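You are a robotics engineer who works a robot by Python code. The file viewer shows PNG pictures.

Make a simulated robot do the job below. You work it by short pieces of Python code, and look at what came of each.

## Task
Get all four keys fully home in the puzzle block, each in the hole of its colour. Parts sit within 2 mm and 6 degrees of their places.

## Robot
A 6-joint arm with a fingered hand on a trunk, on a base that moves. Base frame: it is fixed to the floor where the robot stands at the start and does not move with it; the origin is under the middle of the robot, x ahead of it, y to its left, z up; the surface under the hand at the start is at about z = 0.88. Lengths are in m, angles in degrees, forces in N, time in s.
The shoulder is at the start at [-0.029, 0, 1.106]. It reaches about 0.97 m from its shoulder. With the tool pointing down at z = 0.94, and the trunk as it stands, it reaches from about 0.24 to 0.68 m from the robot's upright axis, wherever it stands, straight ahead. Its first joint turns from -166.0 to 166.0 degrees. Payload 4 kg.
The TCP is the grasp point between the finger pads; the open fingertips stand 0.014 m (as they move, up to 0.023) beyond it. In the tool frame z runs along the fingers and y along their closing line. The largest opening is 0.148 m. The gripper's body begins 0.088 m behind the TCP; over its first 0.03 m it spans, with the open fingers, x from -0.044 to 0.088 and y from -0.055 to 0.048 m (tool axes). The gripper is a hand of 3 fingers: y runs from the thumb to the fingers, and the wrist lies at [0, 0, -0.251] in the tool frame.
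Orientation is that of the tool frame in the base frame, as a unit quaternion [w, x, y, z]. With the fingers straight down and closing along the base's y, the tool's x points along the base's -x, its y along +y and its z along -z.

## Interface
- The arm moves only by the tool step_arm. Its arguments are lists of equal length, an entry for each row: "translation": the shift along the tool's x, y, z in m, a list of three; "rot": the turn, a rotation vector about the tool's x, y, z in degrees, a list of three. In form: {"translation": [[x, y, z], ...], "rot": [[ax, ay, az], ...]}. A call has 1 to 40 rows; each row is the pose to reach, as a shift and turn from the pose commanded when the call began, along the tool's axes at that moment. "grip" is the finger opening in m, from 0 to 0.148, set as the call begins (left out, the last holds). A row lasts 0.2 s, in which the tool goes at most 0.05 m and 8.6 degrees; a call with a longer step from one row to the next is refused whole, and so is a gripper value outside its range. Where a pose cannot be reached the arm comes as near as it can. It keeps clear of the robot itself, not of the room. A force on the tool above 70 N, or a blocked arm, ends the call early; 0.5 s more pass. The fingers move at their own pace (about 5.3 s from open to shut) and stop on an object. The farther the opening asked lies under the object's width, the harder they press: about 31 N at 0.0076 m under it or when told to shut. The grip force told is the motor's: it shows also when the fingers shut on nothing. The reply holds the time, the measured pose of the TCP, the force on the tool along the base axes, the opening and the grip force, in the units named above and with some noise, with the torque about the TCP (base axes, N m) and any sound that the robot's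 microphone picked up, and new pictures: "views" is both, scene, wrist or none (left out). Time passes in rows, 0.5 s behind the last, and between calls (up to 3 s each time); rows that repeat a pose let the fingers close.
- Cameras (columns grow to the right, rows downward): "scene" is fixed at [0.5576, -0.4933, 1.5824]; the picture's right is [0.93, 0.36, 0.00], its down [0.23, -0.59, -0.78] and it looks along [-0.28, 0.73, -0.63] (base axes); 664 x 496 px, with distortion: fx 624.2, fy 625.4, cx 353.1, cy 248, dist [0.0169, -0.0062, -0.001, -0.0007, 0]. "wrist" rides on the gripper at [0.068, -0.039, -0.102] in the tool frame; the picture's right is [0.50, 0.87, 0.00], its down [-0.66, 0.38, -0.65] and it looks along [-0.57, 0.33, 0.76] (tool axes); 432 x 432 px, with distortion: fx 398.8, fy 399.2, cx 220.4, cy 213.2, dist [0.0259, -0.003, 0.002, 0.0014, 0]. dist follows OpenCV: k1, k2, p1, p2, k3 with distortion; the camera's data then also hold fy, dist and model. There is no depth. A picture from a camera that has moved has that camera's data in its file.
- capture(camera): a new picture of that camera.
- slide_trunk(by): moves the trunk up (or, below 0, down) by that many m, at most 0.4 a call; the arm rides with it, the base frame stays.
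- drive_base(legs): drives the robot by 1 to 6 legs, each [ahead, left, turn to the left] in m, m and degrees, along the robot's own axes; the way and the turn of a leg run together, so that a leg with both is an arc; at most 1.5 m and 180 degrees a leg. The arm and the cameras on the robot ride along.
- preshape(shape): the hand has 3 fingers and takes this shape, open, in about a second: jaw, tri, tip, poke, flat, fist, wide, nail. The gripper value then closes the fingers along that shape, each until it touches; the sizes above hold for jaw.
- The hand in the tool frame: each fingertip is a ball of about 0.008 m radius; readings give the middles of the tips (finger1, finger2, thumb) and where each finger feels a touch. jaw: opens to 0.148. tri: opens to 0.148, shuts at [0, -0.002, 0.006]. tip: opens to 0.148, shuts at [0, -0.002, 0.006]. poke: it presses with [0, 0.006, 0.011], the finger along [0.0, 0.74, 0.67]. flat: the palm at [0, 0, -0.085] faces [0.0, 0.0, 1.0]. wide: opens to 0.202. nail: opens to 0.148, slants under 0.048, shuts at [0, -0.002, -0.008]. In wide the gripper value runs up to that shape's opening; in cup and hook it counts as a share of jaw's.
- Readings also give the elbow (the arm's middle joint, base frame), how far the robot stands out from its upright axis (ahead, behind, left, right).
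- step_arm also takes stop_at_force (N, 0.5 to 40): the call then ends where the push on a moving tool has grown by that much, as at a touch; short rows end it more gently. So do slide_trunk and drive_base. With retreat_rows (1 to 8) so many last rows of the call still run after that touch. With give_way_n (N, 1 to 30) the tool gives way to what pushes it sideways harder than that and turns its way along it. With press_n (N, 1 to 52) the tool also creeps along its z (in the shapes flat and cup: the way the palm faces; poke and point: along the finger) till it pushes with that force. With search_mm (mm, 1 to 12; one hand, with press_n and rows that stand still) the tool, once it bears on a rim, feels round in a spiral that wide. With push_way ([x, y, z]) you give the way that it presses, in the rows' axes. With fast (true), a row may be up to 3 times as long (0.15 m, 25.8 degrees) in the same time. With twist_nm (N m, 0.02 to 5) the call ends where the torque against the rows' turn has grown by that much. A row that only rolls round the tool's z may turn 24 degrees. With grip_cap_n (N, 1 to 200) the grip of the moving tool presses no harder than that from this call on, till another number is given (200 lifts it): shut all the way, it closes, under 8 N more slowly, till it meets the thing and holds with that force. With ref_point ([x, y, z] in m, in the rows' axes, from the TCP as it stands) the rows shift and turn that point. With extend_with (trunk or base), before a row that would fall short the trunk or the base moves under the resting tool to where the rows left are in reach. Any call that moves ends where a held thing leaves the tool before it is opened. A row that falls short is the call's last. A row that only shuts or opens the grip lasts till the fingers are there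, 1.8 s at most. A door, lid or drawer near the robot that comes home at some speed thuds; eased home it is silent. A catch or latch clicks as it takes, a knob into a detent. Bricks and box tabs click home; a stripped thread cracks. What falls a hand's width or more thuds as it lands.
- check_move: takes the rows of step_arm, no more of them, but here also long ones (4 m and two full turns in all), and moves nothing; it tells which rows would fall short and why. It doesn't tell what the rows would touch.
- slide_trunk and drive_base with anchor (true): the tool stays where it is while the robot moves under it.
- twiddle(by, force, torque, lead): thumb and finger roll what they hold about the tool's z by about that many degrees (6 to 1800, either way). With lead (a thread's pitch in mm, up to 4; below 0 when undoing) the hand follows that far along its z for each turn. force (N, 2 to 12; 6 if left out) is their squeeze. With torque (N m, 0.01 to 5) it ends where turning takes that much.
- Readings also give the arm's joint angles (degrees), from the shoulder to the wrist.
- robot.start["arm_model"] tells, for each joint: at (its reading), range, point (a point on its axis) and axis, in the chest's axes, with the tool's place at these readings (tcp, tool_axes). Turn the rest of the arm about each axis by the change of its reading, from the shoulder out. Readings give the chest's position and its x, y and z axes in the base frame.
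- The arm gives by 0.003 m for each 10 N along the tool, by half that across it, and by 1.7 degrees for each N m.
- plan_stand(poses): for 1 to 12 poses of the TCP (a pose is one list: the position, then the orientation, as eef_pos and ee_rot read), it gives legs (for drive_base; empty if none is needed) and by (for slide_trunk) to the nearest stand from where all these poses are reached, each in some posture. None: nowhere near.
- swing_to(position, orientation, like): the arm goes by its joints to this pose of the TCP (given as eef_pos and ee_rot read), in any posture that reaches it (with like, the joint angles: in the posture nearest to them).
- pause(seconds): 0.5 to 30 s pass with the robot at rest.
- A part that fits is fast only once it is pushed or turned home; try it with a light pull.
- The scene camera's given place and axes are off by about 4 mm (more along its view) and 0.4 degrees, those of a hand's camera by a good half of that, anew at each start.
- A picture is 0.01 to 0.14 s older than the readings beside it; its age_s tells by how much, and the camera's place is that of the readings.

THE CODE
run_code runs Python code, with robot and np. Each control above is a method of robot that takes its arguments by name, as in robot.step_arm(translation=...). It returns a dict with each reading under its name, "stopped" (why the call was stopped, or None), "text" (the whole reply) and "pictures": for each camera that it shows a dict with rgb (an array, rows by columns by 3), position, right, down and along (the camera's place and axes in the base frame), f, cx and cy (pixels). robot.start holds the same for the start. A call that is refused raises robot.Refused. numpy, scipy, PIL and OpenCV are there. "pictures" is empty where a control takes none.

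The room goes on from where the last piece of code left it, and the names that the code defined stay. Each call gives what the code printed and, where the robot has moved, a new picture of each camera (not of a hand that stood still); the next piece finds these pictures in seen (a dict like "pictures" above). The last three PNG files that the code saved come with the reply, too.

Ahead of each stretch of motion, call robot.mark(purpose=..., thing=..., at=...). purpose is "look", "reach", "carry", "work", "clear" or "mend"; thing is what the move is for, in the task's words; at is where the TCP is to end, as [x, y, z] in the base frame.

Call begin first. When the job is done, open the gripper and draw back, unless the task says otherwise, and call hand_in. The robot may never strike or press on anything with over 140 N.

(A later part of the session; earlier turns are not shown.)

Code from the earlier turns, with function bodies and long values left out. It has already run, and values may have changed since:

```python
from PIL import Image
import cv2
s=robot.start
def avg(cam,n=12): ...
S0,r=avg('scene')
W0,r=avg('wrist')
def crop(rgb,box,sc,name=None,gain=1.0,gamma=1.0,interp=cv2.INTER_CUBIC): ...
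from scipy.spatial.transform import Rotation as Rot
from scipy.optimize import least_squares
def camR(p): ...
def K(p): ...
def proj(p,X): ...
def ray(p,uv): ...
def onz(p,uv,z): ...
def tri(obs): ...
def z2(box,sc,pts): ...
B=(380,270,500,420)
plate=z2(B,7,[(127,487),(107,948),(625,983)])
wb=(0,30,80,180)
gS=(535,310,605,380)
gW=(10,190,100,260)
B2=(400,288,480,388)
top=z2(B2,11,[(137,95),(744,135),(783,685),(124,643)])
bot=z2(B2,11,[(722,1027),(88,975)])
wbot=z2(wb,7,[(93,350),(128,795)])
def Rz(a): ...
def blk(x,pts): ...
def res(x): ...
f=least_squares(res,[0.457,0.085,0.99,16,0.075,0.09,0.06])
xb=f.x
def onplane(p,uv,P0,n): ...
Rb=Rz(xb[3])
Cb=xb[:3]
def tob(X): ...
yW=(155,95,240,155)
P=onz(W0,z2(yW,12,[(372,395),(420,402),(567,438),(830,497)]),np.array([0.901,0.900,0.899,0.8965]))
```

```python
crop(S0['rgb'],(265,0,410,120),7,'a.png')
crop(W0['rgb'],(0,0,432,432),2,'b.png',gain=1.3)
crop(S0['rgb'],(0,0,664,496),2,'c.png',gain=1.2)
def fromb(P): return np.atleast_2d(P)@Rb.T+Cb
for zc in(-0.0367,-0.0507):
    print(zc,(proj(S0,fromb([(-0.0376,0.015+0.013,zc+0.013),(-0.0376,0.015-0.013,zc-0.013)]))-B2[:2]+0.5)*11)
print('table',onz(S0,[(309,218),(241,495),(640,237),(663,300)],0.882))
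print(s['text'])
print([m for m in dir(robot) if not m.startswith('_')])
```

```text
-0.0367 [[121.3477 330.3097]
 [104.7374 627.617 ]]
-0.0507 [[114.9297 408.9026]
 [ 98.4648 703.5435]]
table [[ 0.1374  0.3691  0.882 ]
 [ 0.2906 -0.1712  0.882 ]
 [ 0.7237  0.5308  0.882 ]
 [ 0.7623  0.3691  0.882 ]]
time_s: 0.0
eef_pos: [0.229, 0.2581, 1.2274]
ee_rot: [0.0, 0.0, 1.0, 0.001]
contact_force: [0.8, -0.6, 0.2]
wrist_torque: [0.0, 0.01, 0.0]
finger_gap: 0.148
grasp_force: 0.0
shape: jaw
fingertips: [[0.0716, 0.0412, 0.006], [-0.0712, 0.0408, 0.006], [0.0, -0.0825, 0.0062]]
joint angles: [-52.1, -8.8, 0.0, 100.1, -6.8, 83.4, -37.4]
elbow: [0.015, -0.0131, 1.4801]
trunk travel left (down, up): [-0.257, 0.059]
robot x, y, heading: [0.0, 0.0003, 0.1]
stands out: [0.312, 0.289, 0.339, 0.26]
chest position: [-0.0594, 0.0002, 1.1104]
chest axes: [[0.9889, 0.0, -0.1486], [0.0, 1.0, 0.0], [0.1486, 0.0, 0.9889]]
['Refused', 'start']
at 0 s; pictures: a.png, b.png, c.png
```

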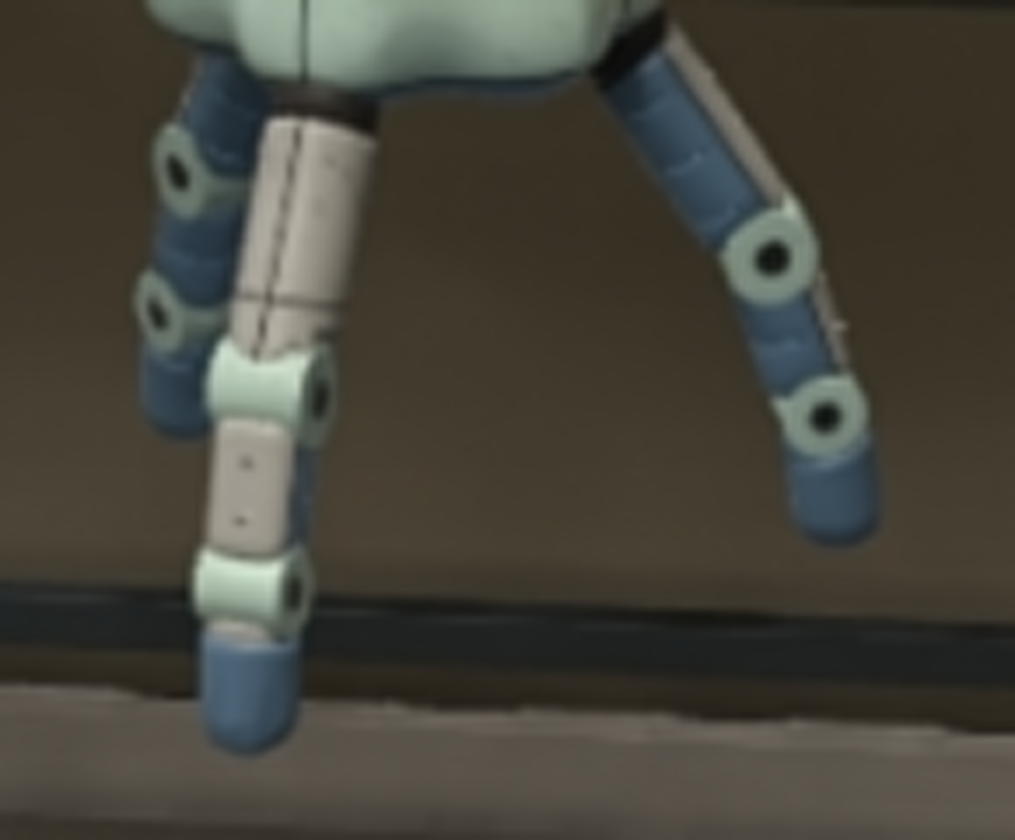

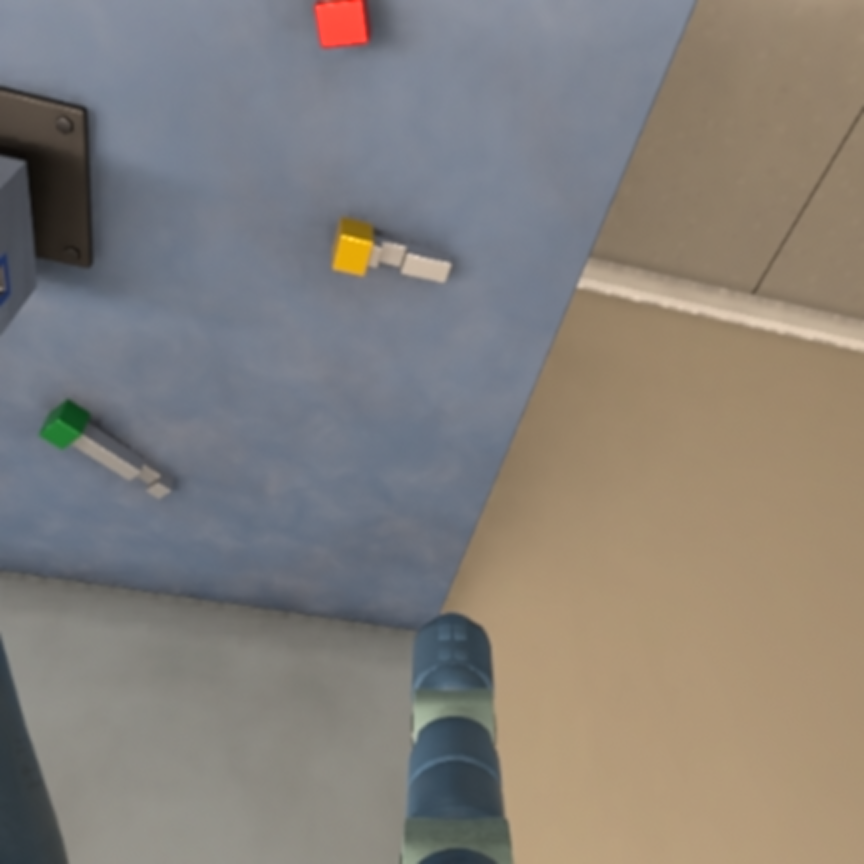

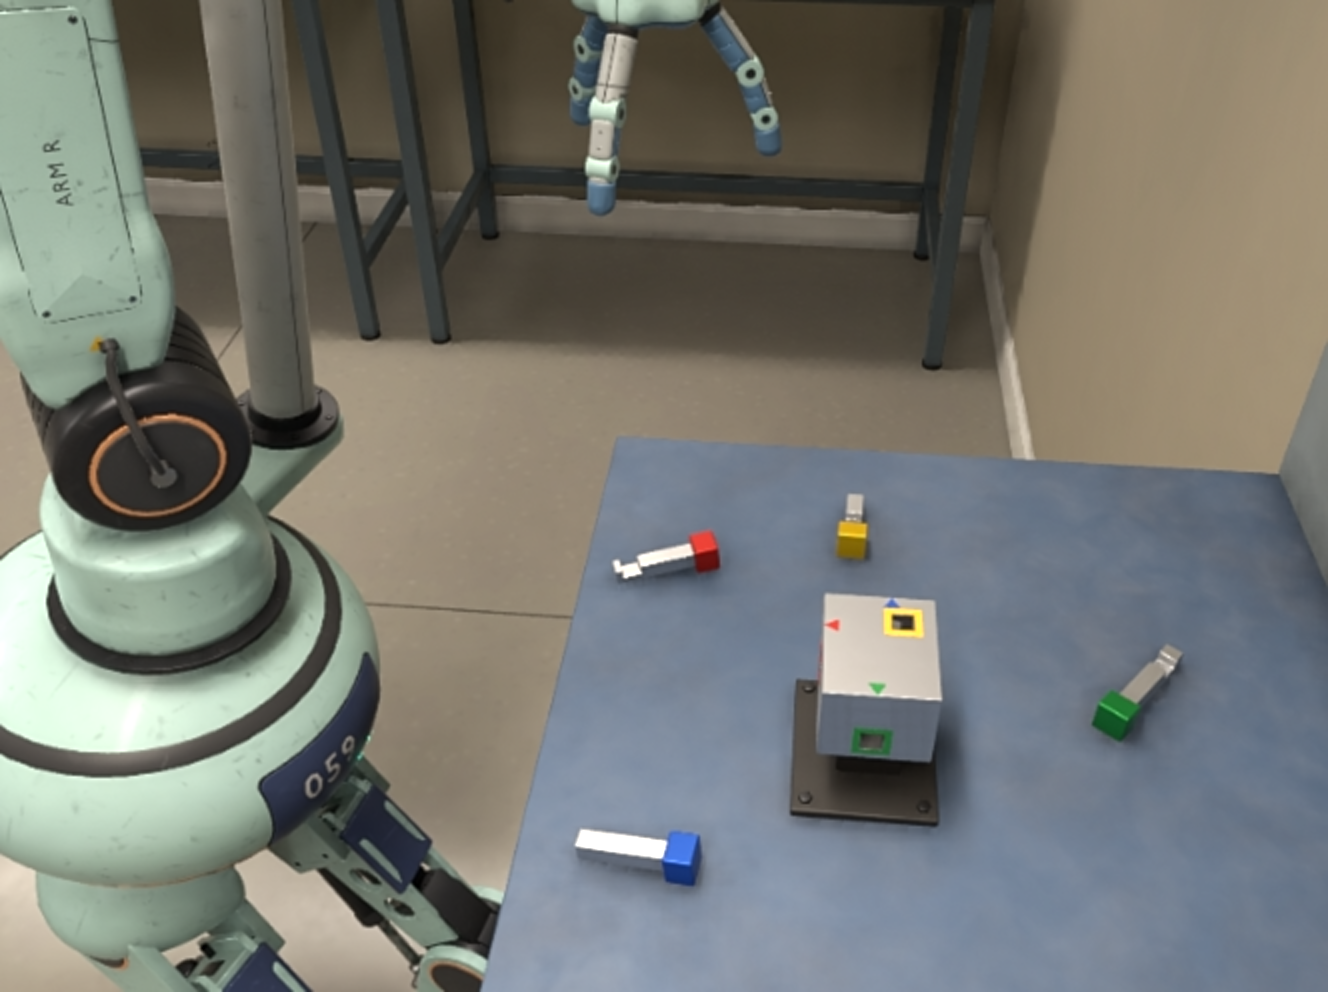

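```python
AM=s['arm_model']; JI=[0,1,3,4,5,6]
q_at=np.array(AM['at'])[JI]; RNG=np.array(AM['range'])[JI]; PT=np.array(AM['point'])[JI]; AX=np.array(AM['axis'])[JI]; AX/=np.linalg.norm(AX,axis=1)[:,None]
def orth(M):
    U,_,Vt=np.linalg.svd(np.array(M,float)); return U@Vt
T0R=orth(np.array(AM['tool_axes']).T); T0p=np.array(AM['tcp'])
def chest(r): return np.array(r['chest position']),orth(np.array(r['chest axes']).T)
def rod(a,t):
    Kx=np.array([[0,-a[2],a[1]],[a[2],0,-a[0]],[-a[1],a[0],0]]); return np.eye(3)+np.sin(t)*Kx+(1-np.cos(t))*Kx@Kx
def fk(q,ch,full=False):
    R=ch[1].copy(); t=ch[0].copy(); pts=[];axs=[]
    for i in range(6):
        pts.append(R@PT[i]+t); axs.append(R@AX[i])
        Ri=rod(AX[i],np.radians(q[i]-q_at[i])); t=t+R@(PT[i]-Ri@PT[i]); R=R@Ri
    if full: return R@T0p+t,R@T0R,np.array(pts),np.array(axs)
    return R@T0p+t,R@T0R
def ik(p,R,q0,ch,it=60):
    q=np.array(q0,float)
    for k in range(it):
        pp,RR,pts,axs=fk(q,ch,True)
        e=np.r_[p-pp,0.3*Rot.from_matrix(R@RR.T).as_rotvec()]
        if np.linalg.norm(e)<1e-5: break
        J=np.r_[np.cross(axs,pp-pts).T,0.3*axs.T]
        d=np.degrees(J.T@np.linalg.solve(J@J.T+1e-5*np.eye(6),e)); m=np.abs(d).max()
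        q+=d*min(1,20/m)
    return q,np.linalg.norm(e)
def marg(q): return np.minimum(q-RNG[:,0],RNG[:,1]-q).min()
def allik(p,R,ch):
    out=[]; w=p-0.251*R[:,2]; a=-np.degrees(np.arctan2(w[1]-ch[0][1],w[0]-ch[0][0]-0.03))
    for q4 in(-120,0,120):
        for q5 in(-70,70):
            q,e=ik(p,R,[a,20,90,q4,q5,0],ch); q=(q+180)%360-180
            if e<1e-4 and q[2]>0 and not any(np.abs(q-o).max()<1 for o in out): out.append(q)
    return [(o.round(0),round(marg(o))) for o in out]
def Rq(q): return Rot.from_quat([q[1],q[2],q[3],q[0]]).as_matrix()
def qR(R):
    x,y,z,w=Rot.from_matrix(R).as_quat(); return [w,x,y,z]
def jq(r): return np.array(r['joint angles'])[JI]
CH=chest(s); print(fk(jq(s),CH,True))
Z=np.array([0,0,1.]); U_=Rb[:,0]; V_=Rb[:,1]
# front direction (key axis) in the tool frame for each finger at the key's back
FR={'th':90,'f1':210,'f2':-30}
def toolR(axis,notch,back):
    z=-np.array(notch,float); a=np.array(axis,float); M=np.c_[a,np.cross(z,a),z]
    return orth(M)@Rz(-FR[back])
def dirv(a): return np.array([np.cos(np.radians(a)),np.sin(np.radians(a)),0])
poses={'g_pick':([0.619,0.177,0.90],dirv(67.5),Z),'g_ins0':(fromb([-0.0025,-0.135,-0.04])[0],V_,Z),'g_ins1':(fromb([-0.0025,-0.065,-0.04])[0],V_,Z),
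'r_pick':([0.275,0.229,0.90],dirv(-144),Z),'r_ins0':(fromb([-0.12,0.015,-0.0367])[0],U_,V_),'r_ins1':(fromb([-0.058,0.015,-0.0367])[0],U_,V_),
'y_pick':([0.388,0.293,0.90],dirv(103),Z),'y_ins0':(fromb([0.0155,0.022,0.065])[0],-Z,-U_),'y_ins1':(fromb([0.0155,0.022,0.02])[0],-Z,-U_),
'b_pick':([0.366,-0.052,0.90],dirv(-171),Z),'b_ins0':(fromb([0.0085,0.12,-0.01])[0],-V_,Z),'b_ins1':(fromb([0.0085,0.065,-0.01])[0],-V_,Z)}
for n,(p,a,no) in poses.items():
    for b in FR: print(n,b,allik(np.array(p),toolR(a,no,b),CH))
```

```text
(array([0.2293, 0.2582, 1.2269]), array([[-1.    ,  0.0006,  0.0011],
       [ 0.0006,  1.    ,  0.0008],
       [-0.0011,  0.0008, -1.    ]]), array([[-0.0546,  0.0002,  0.9403],
       [-0.0297,  0.0002,  1.1059],
       [ 0.0141, -0.0154,  1.4794],
       [ 0.0871,  0.0726,  1.5043],
       [ 0.229 ,  0.258 ,  1.4776],
       [ 0.2291,  0.258 ,  1.4076]]), array([[-0.1486,  0.    , -0.9889],
       [-0.7803,  0.6143,  0.1173],
       [-0.7803,  0.6143,  0.1173],
       [ 0.604 ,  0.7889, -0.1137],
       [-0.794 ,  0.6079, -0.0003],
       [ 0.0011,  0.0008, -1.    ]]))
g_pick th [(array([-16.,  52.,  55., 177., -65., 129.]), -13), (array([-16.,  52.,  55.,  -3.,  65., -51.]), 50)]
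g_pick f1 [(array([-16.,  52.,  55., 177., -65.,   9.]), -13), (array([ -16.,   52.,   55.,   -3.,   65., -171.]), 1)]
g_pick f2 [(array([ -16.,   52.,   55.,  177.,  -65., -111.]), -13), (array([-16.,  52.,  55.,  -3.,  65.,  69.]), 50)]
g_ins0 th [(array([   5.,   25.,   97., -179.,  -49.,   69.]), -15), (array([   5.,   25.,   97.,    1.,   49., -112.]), 50)]
g_ins0 f1 [(array([   5.,   25.,   97., -179.,  -49.,  -51.]), -15), (array([  5.,  25.,  97.,   1.,  49., 128.]), 44)]
g_ins0 f2 [(array([   5.,   25.,   97., -179.,  -49., -171.]), -15), (array([ 5., 25., 97.,  1., 49.,  8.]), 50)]
g_ins1 th [(array([ -3.,  22., 102., 179., -47.,  77.]), -15), (array([  -3.,   22.,  102.,   -1.,   47., -103.]), 45)]
g_ins1 f1 [(array([ -3.,  22., 102., 179., -47., -43.]), -15), (array([ -3.,  22., 102.,  -1.,  47., 137.]), 35)]
g_ins1 f2 [(array([  -3.,   22.,  102.,  179.,  -47., -163.]), -15), (array([ -3.,  22., 102.,  -1.,  47.,  17.]), 45)]
r_pick th [(array([-38.,  16., 128., 169., -29.,  11.]), -5), (array([ -38.,   16.,  128.,  -11.,   29., -169.]), 3)]
r_pick f1 [(array([ -38.,   16.,  128.,  169.,  -29., -109.]), -5), (array([-38.,  16., 128., -11.,  29.,  71.]), 19)]
r_pick f2 [(array([-38.,  16., 128., 169., -29., 131.]), -5), (array([-38.,  16., 128., -11.,  29., -49.]), 19)]
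r_ins0 th [(array([ -44.,   49.,  114.,  117., -100.,  -97.]), 15), (array([-44.,  49., 114., -63., 100.,  83.]), 15)]
r_ins0 f1 [(array([ -44.,   49.,  114.,  117., -100.,  143.]), 15), (array([-44.,  49., 114., -63., 100., -37.]), 15)]
r_ins0 f2 [(array([ -44.,   49.,  114.,  117., -100.,   23.]), 15), (array([ -44.,   49.,  114.,  -63.,  100., -157.]), 15)]
r_ins1 th [(array([ -41.,   52.,  103.,  112., -102., -105.]), 13), (array([-41.,  52., 103., -68., 103.,  75.]), 12)]
r_ins1 f1 [(array([ -41.,   52.,  103.,  112., -102.,  135.]), 13), (array([-41.,  52., 103., -68., 103., -45.]), 12)]
r_ins1 f2 [(array([ -41.,   52.,  103.,  112., -102.,   15.]), 13), (array([ -41.,   52.,  103.,  -68.,  103., -165.]), 7)]
y_pick th [(array([-36.,  29., 102., 172., -42., 118.]), -8), (array([-36.,  29., 102.,  -8.,  42., -62.]), 45)]
y_pick f1 [(array([-36.,  29., 102., 172., -42.,  -2.]), -8), (array([-36.,  29., 102.,  -7.,  42., 178.]), -6)]
y_pick f2 [(array([ -36.,   29.,  102.,  172.,  -42., -122.]), -8), (array([-36.,  29., 102.,  -7.,  42.,  58.]), 45)]
y_ins0 th [(array([ -9.,  23., 150.,  -6., -91., 178.]), -6), (array([ -9.,  23., 150., 174.,  91.,  -2.]), -10)]
y_ins0 f1 [(array([ -9.,  23., 150.,  -6., -91.,  58.]), -3), (array([  -9.,   23.,  150.,  174.,   91., -122.]), -10)]
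y_ins0 f2 [(array([ -9.,  23., 150.,  -6., -91., -62.]), -3), (array([ -9.,  23., 150., 174.,  91., 118.]), -10)]
y_ins1 th [(array([ -9.,  33., 148.,  -7., -99., 178.]), -6), (array([ -9.,  33., 148., 173.,  99.,  -2.]), -9)]
y_ins1 f1 [(array([ -9.,  33., 148.,  -7., -99.,  58.]), -1), (array([  -9.,   33.,  148.,  173.,   99., -122.]), -9)]
y_ins1 f2 [(array([ -9.,  33., 148.,  -7., -99., -62.]), -1), (array([ -9.,  33., 148., 173.,  99., 118.]), -9)]
b_pick th [(array([   8.,   16.,  125., -178.,  -30.,  -19.]), -14), (array([  8.,  16., 125.,   2.,  30., 161.]), 11)]
b_pick f1 [(array([   8.,   16.,  125., -178.,  -30., -139.]), -14), (array([  8.,  16., 125.,   2.,  30.,  41.]), 22)]
b_pick f2 [(array([   8.,   16.,  125., -178.,  -30.,  101.]), -14), (array([  8.,  16., 125.,   2.,  30., -79.]), 22)]
b_ins0 th [(array([-25.,  21., 100., 175., -52., -78.]), -11), (array([-25.,  21., 100.,  -5.,  52., 102.]), 47)]
b_ins0 f1 [(array([-25.,  21., 100., 175., -52., 162.]), -11), (array([-25.,  21., 100.,  -5.,  52., -18.]), 47)]
b_ins0 f2 [(array([-25.,  21., 100., 175., -52.,  42.]), -11), (array([ -25.,   21.,  100.,   -5.,   52., -138.]), 34)]
b_ins1 th [(array([-18.,  20., 101., 177., -51., -85.]), -13), (array([-18.,  20., 101.,  -3.,  51.,  95.]), 46)]
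b_ins1 f1 [(array([-18.,  20., 101., 177., -51., 155.]), -13), (array([-18.,  20., 101.,  -3.,  51., -25.]), 46)]
b_ins1 f2 [(array([-18.,  20., 101., 177., -51.,  35.]), -13), (array([ -18.,   20.,  101.,   -3.,   51., -145.]), 27)]
at 0 s; pictures: none, as the robot has not moved
```

```python
from scipy.ndimage import map_coordinates, gaussian_filter
# key frame: x along the shaft (0 at the head's front face), z = notch side
KEY={'green':dict(L=0.078,n0=0.052,n1=0.0675),'red':dict(L=0.066,n0=0.0453,n1=0.0608),'yellow':dict(L=0.048,n0=0.005,n1=0.0205),'blue':dict(L=0.059,n0=None,n1=None)}
DIM=dict(w=0.014,hw=0.024,hl=0.020,nd=0.0075)
def keyboxes(k,D=DIM):
    w=D['w']/2;h=D['hw']/2
    b=[((-D['hl'],-h,-h),(0,h,h))]
    if k['n0'] is None: b.append(((0,-w,-w),(k['L'],w,w)))
    else: b+=[((0,-w,-w),(k['n0'],w,w)),((k['n0'],-w,-w),(k['n1'],w,w-D['nd'])),((k['n1'],-w,-w),(k['L'],w,w))]
    return np.array(b)
def cast(o,d,boxes):
    # returns depth and face id (box*6+face) ; -1 for none
    best=np.full(len(d),np.inf); fid=np.full(len(d),-1); inv=1/np.where(np.abs(d)<1e-12,1e-12,d)
    for i,(lo,hi) in enumerate(boxes):
        t0=(lo-o)*inv;t1=(hi-o)*inv; tn=np.minimum(t0,t1); tf=np.maximum(t0,t1).min(1)
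        ax=tn.argmax(1); t=tn.max(1); m=(t<tf)&(t>0)&(t<best)
        best[m]=t[m]; fid[m]=i*6+ax[m]*2+(d[m,ax[m]]<0)
    return best,fid
class Patch:
    def __init__(s,p,box,ss=5,sig=0.7,mask=None):
        s.p=p;H,W=np.asarray(p['rgb']).shape[:2]; box=[max(0,int(box[0])),max(0,int(box[1])),min(W,int(box[2])),min(H,int(box[3]))]
        s.box=box;s.ss=ss;s.sig=sig;s.w=box[2]-box[0];s.h=box[3]-box[1]
        rs=np.random.RandomState(0)
        yy,xx=np.mgrid[0:s.h*ss,0:s.w*ss].astype(float)
        xx=(xx+rs.rand(*xx.shape))/ss-0.5+box[0]; yy=(yy+rs.rand(*yy.shape))/ss-0.5+box[1]
        s.d=ray(p,np.c_[xx.ravel(),yy.ravel()]).astype(np.float32)
        s.img=np.asarray(p['rgb'],float)[box[1]:box[3],box[0]:box[2]]
        s.mask=np.ones((s.h,s.w),bool) if mask is None else mask[box[1]:box[3],box[0]:box[2]]
        Y,X=np.mgrid[-1:1:s.h*1j,-1:1:s.w*1j]; s.bg=[X,Y,X*X,Y*Y,X*Y]
    def res(s,R,t,boxes,show=False):
        _,fid=cast(((s.p['position']-t)@R).astype(np.float32),s.d@R.astype(np.float32),boxes.astype(np.float32)); fid=fid.reshape(s.h*s.ss,s.w*s.ss)
        cols=[]
        for i in np.unique(fid):
            c=cv2.resize((fid==i).astype(np.float32),(s.w,s.h),interpolation=cv2.INTER_AREA)
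            c=cv2.GaussianBlur(c,(0,0),s.sig).astype(float); cols.append(c)
            if i==-1: cols+=[c*b for b in s.bg]
        A=np.stack(cols,-1); Am=A[s.mask]; y=s.img[s.mask]-90
        x=np.linalg.solve(Am.T@Am+0.05*np.eye(Am.shape[1]),Am.T@y)
        if show: return A@x+90
        return (Am@x-y).ravel()
def gn(fun,x0,steps,it=8,verb=False):
    x=np.array(x0,float); steps=np.array(steps,float); r=fun(x)
    for k in range(it):
        J=np.stack([(fun(x+np.eye(len(x))[i]*steps[i])-fun(x-np.eye(len(x))[i]*steps[i]))/2 for i in range(len(x))],1)
        d=-np.linalg.solve(J.T@J+1e-3*np.eye(len(x)),J.T@r); ok=False
        for a in(1,0.5,0.2):
            rn=fun(x+a*d*steps)
            if rn@rn<r@r: x=x+a*d*steps; r=rn; ok=True; break
        if not ok or np.abs(d).max()<0.05: break
    return x,np.sqrt(np.mean(r**2))
def corners(boxes): return np.array([[b[i][0],b[j][1],b[k][2]] for b in boxes for i in(0,1) for j in(0,1) for k in(0,1)])
def roi(p,R,t,boxes,m=5):
    uv=proj(p,corners(boxes)@R.T+t); return np.r_[uv.min(0)-m,uv.max(0)+m+1]
def lying(k,x,y,yaw,zt,D=DIM,pitch=None):
    if pitch is None: pitch=np.degrees(np.arctan((D['hw']-D['w'])/2/k['L']))
    R=Rz(yaw)@Rot.from_euler('y',pitch,degrees=True).as_matrix()
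    return R,np.array([x,y,zt+D['hw']/2])
init={'green':(0.620,0.182,67.5),'red':(0.2695,0.2245,-144),'yellow':(0.386,0.299,103),'blue':(0.360,-0.053,-171.5)}
ZT=0.882; KP={}; outs=[]
import time; t0=time.time()
for n in init:
  for cn,p,sg in (('S',S0,0.55),('W',W0,0.9)):
    if cn=='W' and n in('red','blue'): continue
    k=KEY[n]; R,t=lying(k,*init[n],ZT); P=Patch(p,roi(p,R,t,keyboxes(k),7),sig=sg)
    def un(x):
        kk=dict(L=x[3],n0=x[8] if k['n0'] else None,n1=x[9] if k['n0'] else None); D=dict(w=x[4],hw=x[5],hl=x[6],nd=x[10] if k['n0'] else 0)
        return (*lying(kk,x[0],x[1],x[2],ZT,D,x[7] if False else None),keyboxes(kk,D))
    x0=[*init[n],k['L'],.014,.024,.02,4]+([k['n0'],k['n1'],.0075] if k['n0'] else [])
    st=[3e-4,3e-4,0.4,4e-4,4e-4,4e-4,4e-4,.5,4e-4,4e-4,4e-4][:len(x0)]
    x,e=gn(lambda x:P.res(*un(x)),x0,st,12); KP[n,cn]=x; print(n,cn,x,round(e,2),round(time.time()-t0))
    outs.append(cv2.resize(np.r_[P.img,P.res(*un(x),show=True)],(300,480),interpolation=cv2.INTER_CUBIC))
Image.fromarray(np.clip(np.concatenate(outs,1),0,255).astype(np.uint8)).save('a.png')
```

```text
green S [ 0.6216  0.1815 68.0102  0.0786  0.0145  0.0231  0.0205  4.      0.0514  0.0692  0.0088] 8.3 6
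green W [ 0.6203  0.182  70.5133  0.0794  0.0181  0.0229  0.0207  4.      0.0489  0.0643  0.0063] 5.31 14
red S [   0.2696    0.2246 -143.7754    0.0659    0.0152    0.0238    0.0197    4.        0.0453    0.0605    0.0077] 8.24 17
yellow S [  0.3853   0.2992 103.0481   0.0513   0.0135   0.0229   0.0209   4.       0.005    0.0202   0.0066] 7.72 21
yellow W [  0.3863   0.2966 102.7477   0.0496   0.0149   0.0236   0.0191   4.       0.0069   0.022    0.0084] 5.0 26
blue S [   0.3616   -0.0528 -171.612     0.0602    0.0142    0.0237    0.019     4.    ] 7.72 27
at 0 s; pictures: a.png
```

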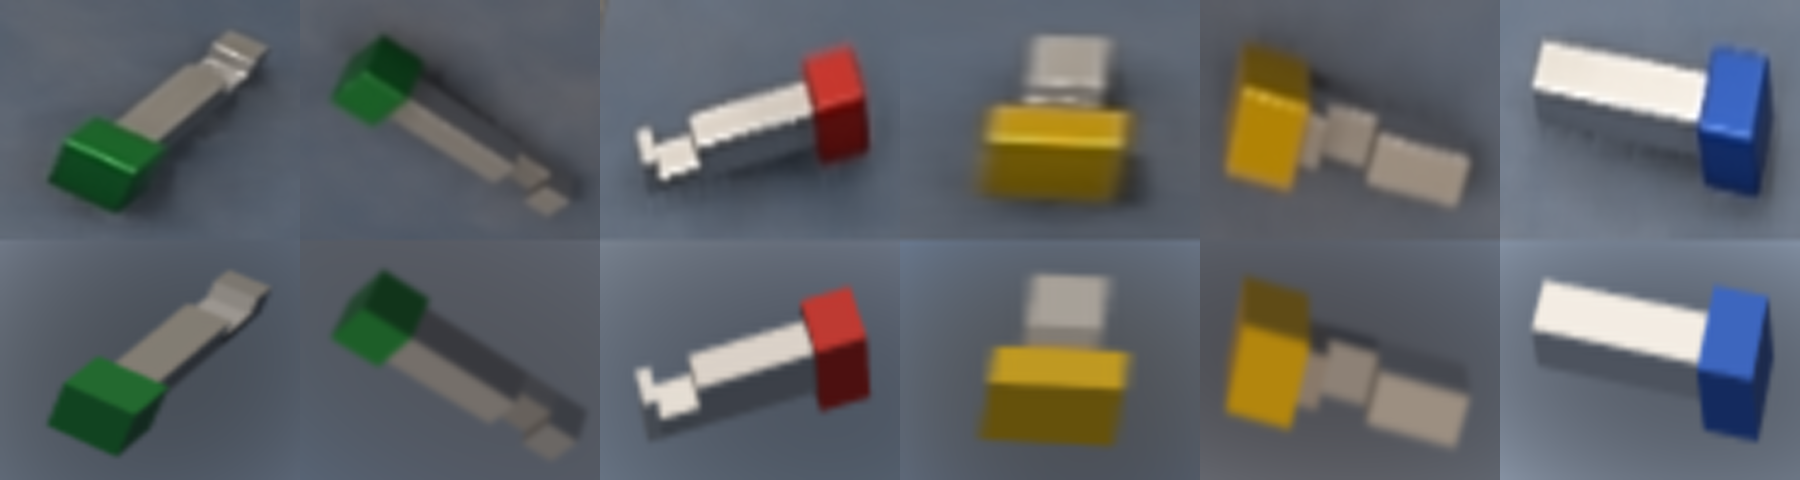

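```python
from scipy.spatial.transform import Slerp
from scipy.interpolate import BSpline
ST={'r':s,'p':np.array(s['eef_pos']),'R':Rq(s['ee_rot'])}; LOG=[]
def brief(r):
    skip=('text','pictures','arm_model','stands out','chest axes','elbow','trunk travel left (down, up)','shape')
    print('; '.join(f"{k}: {v}" for k,v in r.items() if k not in skip))
def meas(r=None):
    r=r or ST['r']; return np.array(r['eef_pos']),Rq(r['ee_rot'])
def resync(): ST['p'],ST['R']=meas()
def rel(poses):
    p0,R0=ST['p'],ST['R']
    return dict(translation=[((p-p0)@R0).tolist() for p,R in poses],rot=[Rot.from_matrix(R0.T@R).as_rotvec(degrees=True).tolist() for p,R in poses])
def path(ctrl,R1=None,v=0.035,w=7.0,rw=(0,1),nmin=2,start=None):
    # smooth B-spline through control points, eased; the turn happens in the share rw of the way
    p0,R0=start or (ST['p'],ST['R']); R1=R0 if R1 is None else R1
    P=np.array([p0]+[np.array(c,float) for c in ctrl]); k=min(3,len(P)-1)
    sp=BSpline(np.r_[[0]*k,np.linspace(0,1,len(P)-k+1),[1]*k],P,k)
    if callable(R1): rf=R1
    else:
        rv=Rot.from_matrix(R0.T@R1).as_rotvec(); rf=lambda a:R0@Rot.from_rotvec(rv*a).as_matrix()
    def ra(u):
        a=np.clip((u-rw[0])/(rw[1]-rw[0]),0,1); return a if rw==(0,1) else 0.5*a+0.5*a*a*(3-2*a)
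    us=np.linspace(0,1,301); X=sp(us); Rs=Rot.from_matrix(np.array([rf(ra(u)) for u in us]))
    c=np.r_[0,np.cumsum(((np.linalg.norm(np.diff(X,axis=0),axis=1)/v)**4+(np.degrees((Rs[:-1].inv()*Rs[1:]).magnitude())/w)**4)**0.25+1e-9)]
    n=max(nmin,int(np.ceil(c[-1]))+2); sw=np.minimum(np.minimum(np.arange(1,n+1),np.arange(n,0,-1))/3,1)
    ts=np.cumsum(sw)/sw.sum()*c[-1]
    return [(sp(u),rf(ra(u))) for u in np.interp(ts,c,us)]
def run(poses,quiet=False,**kw):
    r=robot.step_arm(**rel(poses),**kw); ST['r']=r; LOG.append(r)
    if r['stopped'] or 'press_n' in kw or 'give_way_n' in kw: resync()
    else: ST['p'],ST['R']=np.array(poses[-1][0]),poses[-1][1]
    if not quiet:
        brief(r); p,R=meas(); print('  off target mm',((p-poses[-1][0])*1e3).round(1),'deg',Rot.from_matrix(R@poses[-1][1].T).as_rotvec(degrees=True).round(2))
    return r
def simq(poses,q=None,ch=None,every=3):
    q=jq(ST['r']) if q is None else q; ch=ch or chest(ST['r']); mm=999
    for i,(p,R) in enumerate(poses):
        qn,e=ik(p,R,q,ch); dq=np.abs(qn-q).max(); q=qn; mm=min(mm,marg(q))
        if i%every==0 or i==len(poses)-1: print(i,p.round(3),q.round(0),'dq',round(dq),'e',round(e,4))
    print('margin',mm); return q
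FRC={'th':106.2,'f1':193.8}
def graspT(back,zoff=0.005):
    # tool pose in the key frame
    R=np.c_[[1,0,0],[0,-1,0],[0,0,-1]]@Rz(-FRC[back])
    return R,np.array([-0.0078,-0.0004 if back=='th' else 0.0004,zoff])
def tool_for(Rk,tk,G): return tk+Rk@G[1],Rk@G[0]
G=graspT('th')
for a in(30,150,270): print(G[0]@(dirv(a)*0.02105+[0,0,.006])+G[1])
Rk,tk=lying(KEY['green'],0.6212,0.1818,68,ZT); pg,Rg=tool_for(Rk,tk,G); print(pg)
ph=pg+[0,0,0.05]
PP=path([pg+[-0.03,0.02,0.22],ph],Rg,nmin=19); simq(PP); print(robot.check_move(**rel(PP))['text'])
robot.mark(purpose='reach',thing='green key',at=pg.tolist())
r=run(PP,grip=0.044)
```

```text
[-0.0028  0.02   -0.001 ]
[ 0.0074 -0.015  -0.001 ]
[-0.028  -0.0063 -0.001 ]
[0.6188 0.1747 0.8995]
0 [0.238 0.256 1.225] [-51.  -8. 100.  -7.  83. -39.] dq 2 e 0.0
3 [0.313 0.243 1.2  ] [-40.  -1.  95.  -6.  80. -48.] dq 4 e 0.0
6 [0.395 0.228 1.167] [-32.   8.  87.  -5.  78. -56.] dq 3 e 0.0
9 [0.473 0.213 1.126] [-25.  20.  76.  -5.  77. -61.] dq 4 e 0.0
12 [0.544 0.197 1.074] [-21.  32.  64.  -5.  78. -65.] dq 4 e 0.0
15 [0.599 0.183 1.005] [-18.  44.  52.  -5.  77. -66.] dq 4 e 0.0
18 [0.619 0.175 0.949] [-17.  51.  49.  -5.  75. -66.] dq 1 e 0.0
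margin 31.92532540746768
every row is in reach
fingertips at the last pose, as now bent (base frame): [[0.553, 0.222, 0.942], [0.694, 0.207, 0.939], [0.611, 0.092, 0.948]]
stopped: None; time_s: 4.3; eef_pos: [0.6197, 0.1752, 0.9495]; ee_rot: [-0.012, 0.049, 0.998, -0.03]; contact_force: [0.8, 0.2, 0.1]; wrist_torque: [0.0, 0.0, 0.03]; finger_gap: 0.0447; grasp_force: 0.0; fingertips: [[0.026, 0.0158, 0.0066], [-0.0264, 0.015, 0.0062], [0.0004, -0.0295, 0.0059]]; joint angles: [-16.6, 51.2, 0.0, 47.7, -5.4, 75.5, -66.4]; joints allow a turn about the tool's z of: [230.0, -100.0]; robot x, y, heading: [0.0, 0.0003, 0.1]; chest position: [-0.0595, 0.0003, 1.1104]
  off target mm [0.9 0.5 0. ] deg [0.04 0.18 0.17]
at 4 s; pictures: scene, wrist
```

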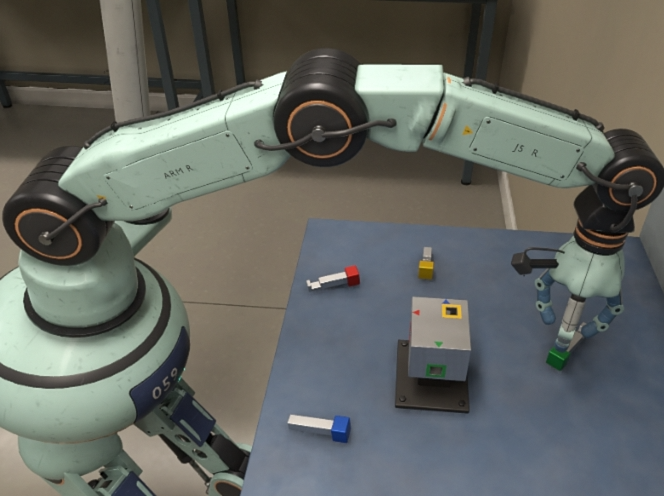

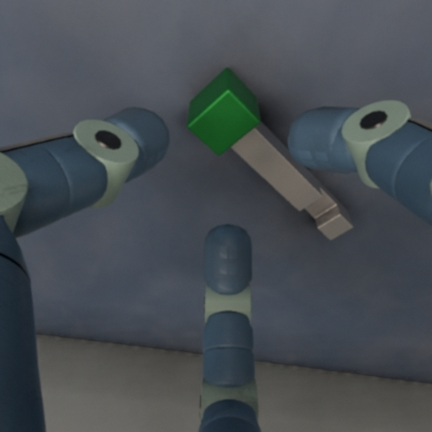

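```python
S1,_=avg('scene',6); W1,rr=avg('wrist',8); R1_=ST['r']
print({k:v for k,v in W1.items() if k not in('rgb','ims')}); print(rr.keys())
print([robot.capture(camera='wrist')['pictures']['wrist']['position'] for i in range(4)])
def edges(boxes):
    E=[]
    for b in boxes:
        c=corners([b])
        E+=[(c[i],c[j]) for i in range(8) for j in range(i+1,8) if bin(i^j).count('1')==1]
    return E
def overlay(p,box,sc,items,name,gain=1.3,pts=(),circ=()):
    im=np.array(crop(p['rgb'],box,sc,gain=gain))
    f=lambda X:((proj(p,X)-box[:2]+0.5)*sc-0.5)
    for R,t,boxes,extra in items:
        o=(p['position']-t)@R
        for a,b in edges(boxes)+list(extra):
            X=np.linspace(a,b,max(4,int(np.linalg.norm(np.array(a)-b)/0.001))); d=X-o; L=np.linalg.norm(d,axis=1); dep,_=cast(o,d/L[:,None],boxes)
            for q in f(X@R.T+t)[dep>L-5e-4]: cv2.circle(im,(int(round(q[0])),int(round(q[1]))),1,(255,0,255),-1)
    for X in pts:
        q=f(X)[0]; cv2.drawMarker(im,(int(q[0]),int(q[1])),(255,255,0),cv2.MARKER_CROSS,10)
    for X,rad in circ:
        d=X-p['position']; d/=np.linalg.norm(d); a=np.cross(d,[0.3,0.5,0.8]); a/=np.linalg.norm(a); b=np.cross(d,a); th=np.linspace(0,6.28,40)
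        for q in f(X+rad*(np.outer(np.cos(th),a)+np.outer(np.sin(th),b))): cv2.circle(im,(int(round(q[0])),int(round(q[1]))),1,(255,255,0),-1)
    Image.fromarray(im).save(name)
def tips(r):
    p,R=meas(r); return np.array(r['fingertips'])@R.T+p
it=[(Rk,tk,keyboxes(KEY['green']),[])]
overlay(W1,(60,50,432,340),3.5,it,'a.png',circ=[(x,0.008) for x in tips(r)])
overlay(S1,(500,110,664,380),4.5,it,'b.png',circ=[(x,0.008) for x in tips(r)],pts=[meas()[0]-0.251*meas()[1][:,2],W1['position']])
```

```text
{'position': array([0.5528, 0.149 , 1.0537]), 'right': array([-0.4112,  0.9105, -0.0436]), 'down': array([0.7061, 0.3483, 0.6166]), 'along': array([ 0.5766,  0.2227, -0.7861]), 'f': 398.8, 'cx': 220.4, 'cy': 213.2, 'fy': 399.2, 'dist': array([ 0.0259, -0.003 ,  0.002 ,  0.0014,  0.    ]), 'model': 'radial', 'age_s': 0.071}
dict_keys(['stopped', 'text', 'taken', 'pictures'])
[array([0.5528, 0.149 , 1.0537]), array([0.5528, 0.149 , 1.0537]), array([0.5528, 0.149 , 1.0537]), array([0.5528, 0.149 , 1.0537])]
at 4 s; pictures: a.png, b.png
```

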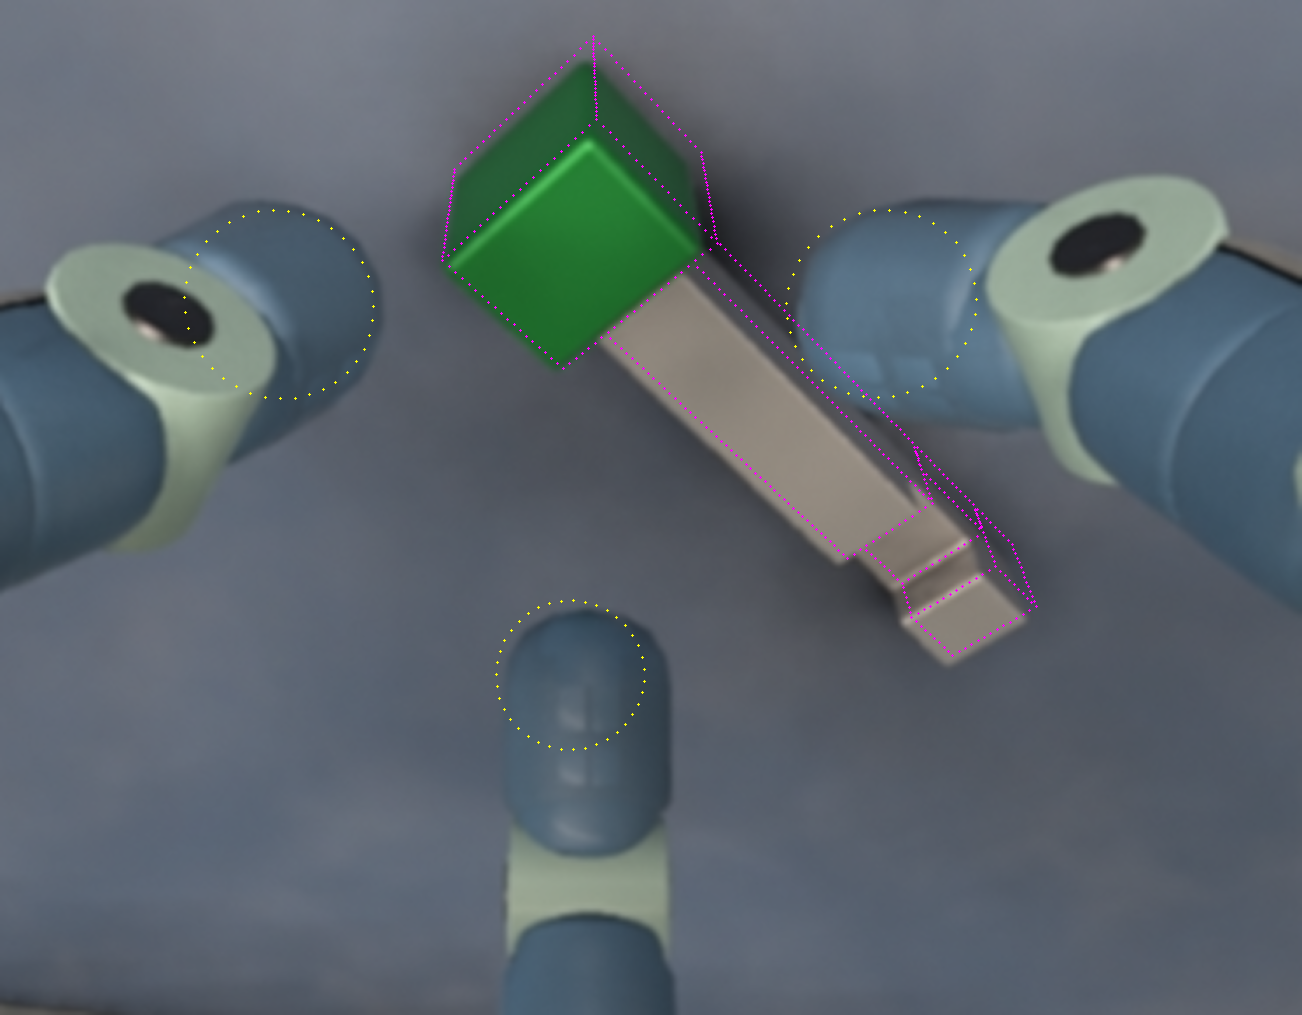

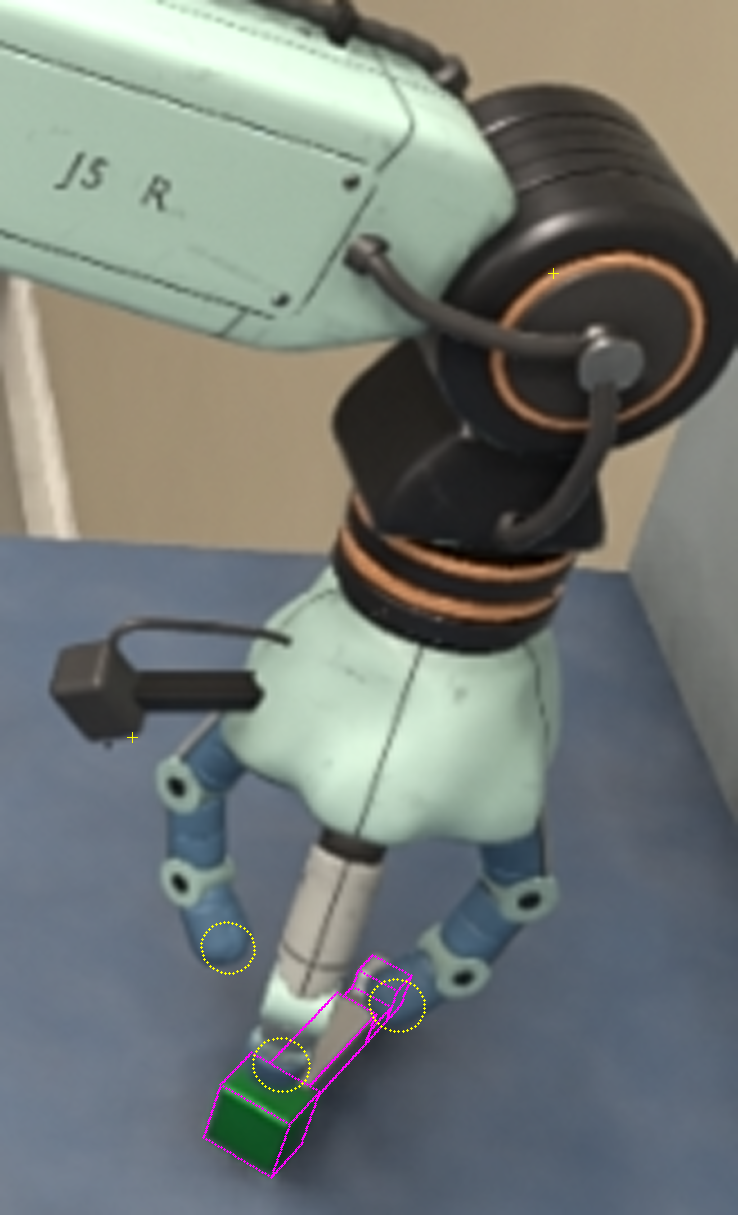

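```python
def findedge(p,uv,n,sr=4,thr=4.0):
    img=np.asarray(p['rgb'],float); ts=np.arange(-sr-1,sr+1.01,0.25); tg=np.c_[-n[:,1],n[:,0]]; prof=0
    for o in(-1,0,1):
        P=uv[:,None,:]+n[:,None,:]*ts[None,:,None]+o*tg[:,None,:]
        prof=prof+np.stack([map_coordinates(img[...,c],[P[...,1],P[...,0]],order=1,mode='nearest') for c in range(3)],-1)/3
    g=np.linalg.norm(gaussian_filter(prof,(0,2.4,0),order=(0,1,0),mode='nearest'),axis=2)*4
    i=(g*np.exp(-0.5*(ts/(1.3*sr))**2))[:,4:-4].argmax(1)+4; k=np.arange(len(uv))
    for _ in range(3): i=np.clip(i+np.sign(g[k,i+1]-g[k,i-1]).astype(int)*((g[k,i+1]>g[k,i])|(g[k,i-1]>g[k,i])),2,len(ts)-3)
    a,b,c=g[k,i-1],g[k,i],g[k,i+1]; H,W=img.shape[:2]
    ok=(b>=a)&(b>=c)&(b>thr)&(uv[:,0]>3)&(uv[:,1]>3)&(uv[:,0]<W-4)&(uv[:,1]<H-4)
    t=ts[i]+0.25*0.5*(a-c)/(a-2*b+c-1e-9)
    return uv+n*t[:,None],ok,b
def tipobs(p,c,rad,a0,a1,sr=5):
    c=np.array(c,float); th=np.radians(np.linspace(a0,a1,25)); n=np.c_[np.cos(th),np.sin(th)]
    q,ok,b=findedge(p,c+rad*n,n,sr,2.0); return q[ok]
def tipres(p,q,X,rad):
    d=ray(p,q); v=X-p['position']; L=np.linalg.norm(v)
    return (np.arccos(d@v/L)-np.arcsin(rad/L))*p['f']
def corr(p,x):
    # correction in the camera's own axes: shift (m) and turn (deg)
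    q={k:v for k,v in p.items() if k!='ims'}; M=camR(p); q['position']=p['position']+np.asarray(x[:3])@M
    M2=Rot.from_rotvec(x[3:6],degrees=True).as_matrix().T@M; q['right'],q['down'],q['along']=M2; return q
def edgeobs(p,R,t,boxes,E,sr=4,thr=5,occ=None,step=2.5,endpx=2.5):
    o=(p['position']-t)@R; XX=[];NN=[]
    for a,b in E:
        a=np.array(a,float);b=np.array(b,float)
        if min((np.array([a,b])@R.T+t-p['position'])@p['along'])<0.02: continue
        ab=proj(p,np.array([a,b])@R.T+t); L=np.linalg.norm(ab[1]-ab[0])
        if L<2*endpx+1 or L>3000: continue
        u=np.linspace(endpx/L,1-endpx/L,min(40,max(2,int(L/step)))); tg=(ab[1]-ab[0])/L
        XX.append(a+np.outer(u,b-a)); NN.append(np.tile([-tg[1],tg[0]],(len(u),1)))
    X=np.concatenate(XX);N=np.concatenate(NN); d=X-o; L=np.linalg.norm(d,axis=1); dep,_=cast(o,d/L[:,None],boxes); m=dep>L-3e-4
    if occ is not None: m&=~occ(p,X@R.T+t)
    X=X[m];N=N[m]; q,ok,b=findedge(p,proj(p,X@R.T+t),N,sr,thr)
    return X[ok],N[ok],q[ok]
def edgeres(p,R,t,ob): return ((proj(p,ob[0]@R.T+t)-ob[2])*ob[1]).sum(1)
def keyedges(k,D=DIM,head=True,lower=False):
    w=D['w']/2;h=D['hw']/2-0.0003;hl=D['hl']-0.0003;L=k['L'];E=[]
    segs=[(0,L,w)] if k['n0'] is None else [(0,k['n0'],w),(k['n0'],k['n1'],w-D['nd']),(k['n1'],L,w)]
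    for a,b,z in segs: E+=[((a,y,z),(b,y,z)) for y in(-w,w)]
    E.append(((L,-w,w),(L,w,w)))
    if lower: E+=[((0,y,-w),(L,y,-w)) for y in(-w,w)]+[((L,y,-w),(L,y,w)) for y in(-w,w)]+[((L,-w,-w),(L,w,-w))]
    if head: E+=[e for e in edges([((-hl,-h,-h),(-0.0003,h,h))])]
    return E
def keyb(k,D=DIM):
    b=keyboxes(k,D); b[0,0]+=0.0003; b[0,1]-=0.0003; return b
def showobs(p,box,sc,qs,name,gain=1.3,ms=()):
    im=np.array(crop(p['rgb'],box,sc,gain=gain))
    for col,L in(((255,255,0),qs),((255,0,255),ms)):
        for q in L:
            for x in (q-box[:2]+0.5)*sc-0.5: cv2.circle(im,(int(round(x[0])),int(round(x[1]))),1,col,-1)
    Image.fromarray(im).save(name)
b1=(60,50,432,340)
TO=[(W1,tipobs(W1,z2(b1,3.5,(900,305)),29,100,260),tips(R1_)[0]),(W1,tipobs(W1,z2(b1,3.5,(587,692)),23.5,190,350),tips(R1_)[1]),(W1,tipobs(W1,z2(b1,3.5,(280,303)),29,-100,50),tips(R1_)[2]),
    (W0,tipobs(W0,(226,326),19.5,190,350),tips(s)[1])]
for p,q,X in TO:
    f=least_squares(lambda x:tipres(p,q,X+x[:2]@camR(p)[:2]*1e-3,x[2]*1e-3),[0,0,8]); print(f.x,f.fun.std())
showobs(W1,b1,3.5,[t[1] for t in TO[:3]],'a.png',gain=1.6)
b2=(500,110,664,380); pm,Rm=meas(R1_)
for nm,uv,az,side in(('f1 dip',(180,883),30,-1),('f1 pip',(177,785),30,-1),('f2 dip',(463,976),150,1),('f2 pip',(529,899),150,1)):
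    n=Rm@dirv(az+90); X=(onplane(S1,z2(b2,4.5,uv),pm+n*side*0.0095,n)[0]-pm)@Rm; print(nm,X@dirv(az),X[2])
for nm,uv,az,side in(('f1 dip',(1097,245),30,-1),('th dip',(168,314),270,1)):
    n=Rm@dirv(az+90); X=(onplane(W1,z2(b1,3.5,uv),pm+n*side*0.0095,n)[0]-pm)@Rm; print(nm,X@dirv(az),X[2])
_,_,pts,axs=fk(jq(R1_),chest(R1_),True)
for d in(0.04,0.05,0.06): print(d,(proj(S1,pts[4]-axs[4]*d)-b2[:2])*4.5)
print(np.linalg.norm(pts[4]-S1['position']))
```

```text
[1.8555 0.6073 8.8536] 0.840625461886069
[1.8252 2.0901 9.3072] 0.3740699080129616
[-0.2738  0.3985  9.0972] 0.23259057852660955
[1.4046 0.9084 9.0838] 0.3911148387884193
f1 dip 0.04679798971155131 -0.012593653279756782
f1 pip 0.0576568384956379 -0.04477682654233412
f2 dip 0.041712093555929045 -0.014909734848417974
f2 pip 0.052801440028378346 -0.04604321266295946
f1 dip 0.046214029973984404 -0.01446747323499722
th dip 0.03787239666966385 -0.01611719111995362
0.04 [[598.4812 358.3745]]
0.05 [[611.3184 379.8379]]
0.06 [[624.4675 401.8174]]
0.7864930743779845
at 4 s; pictures: a.png
```

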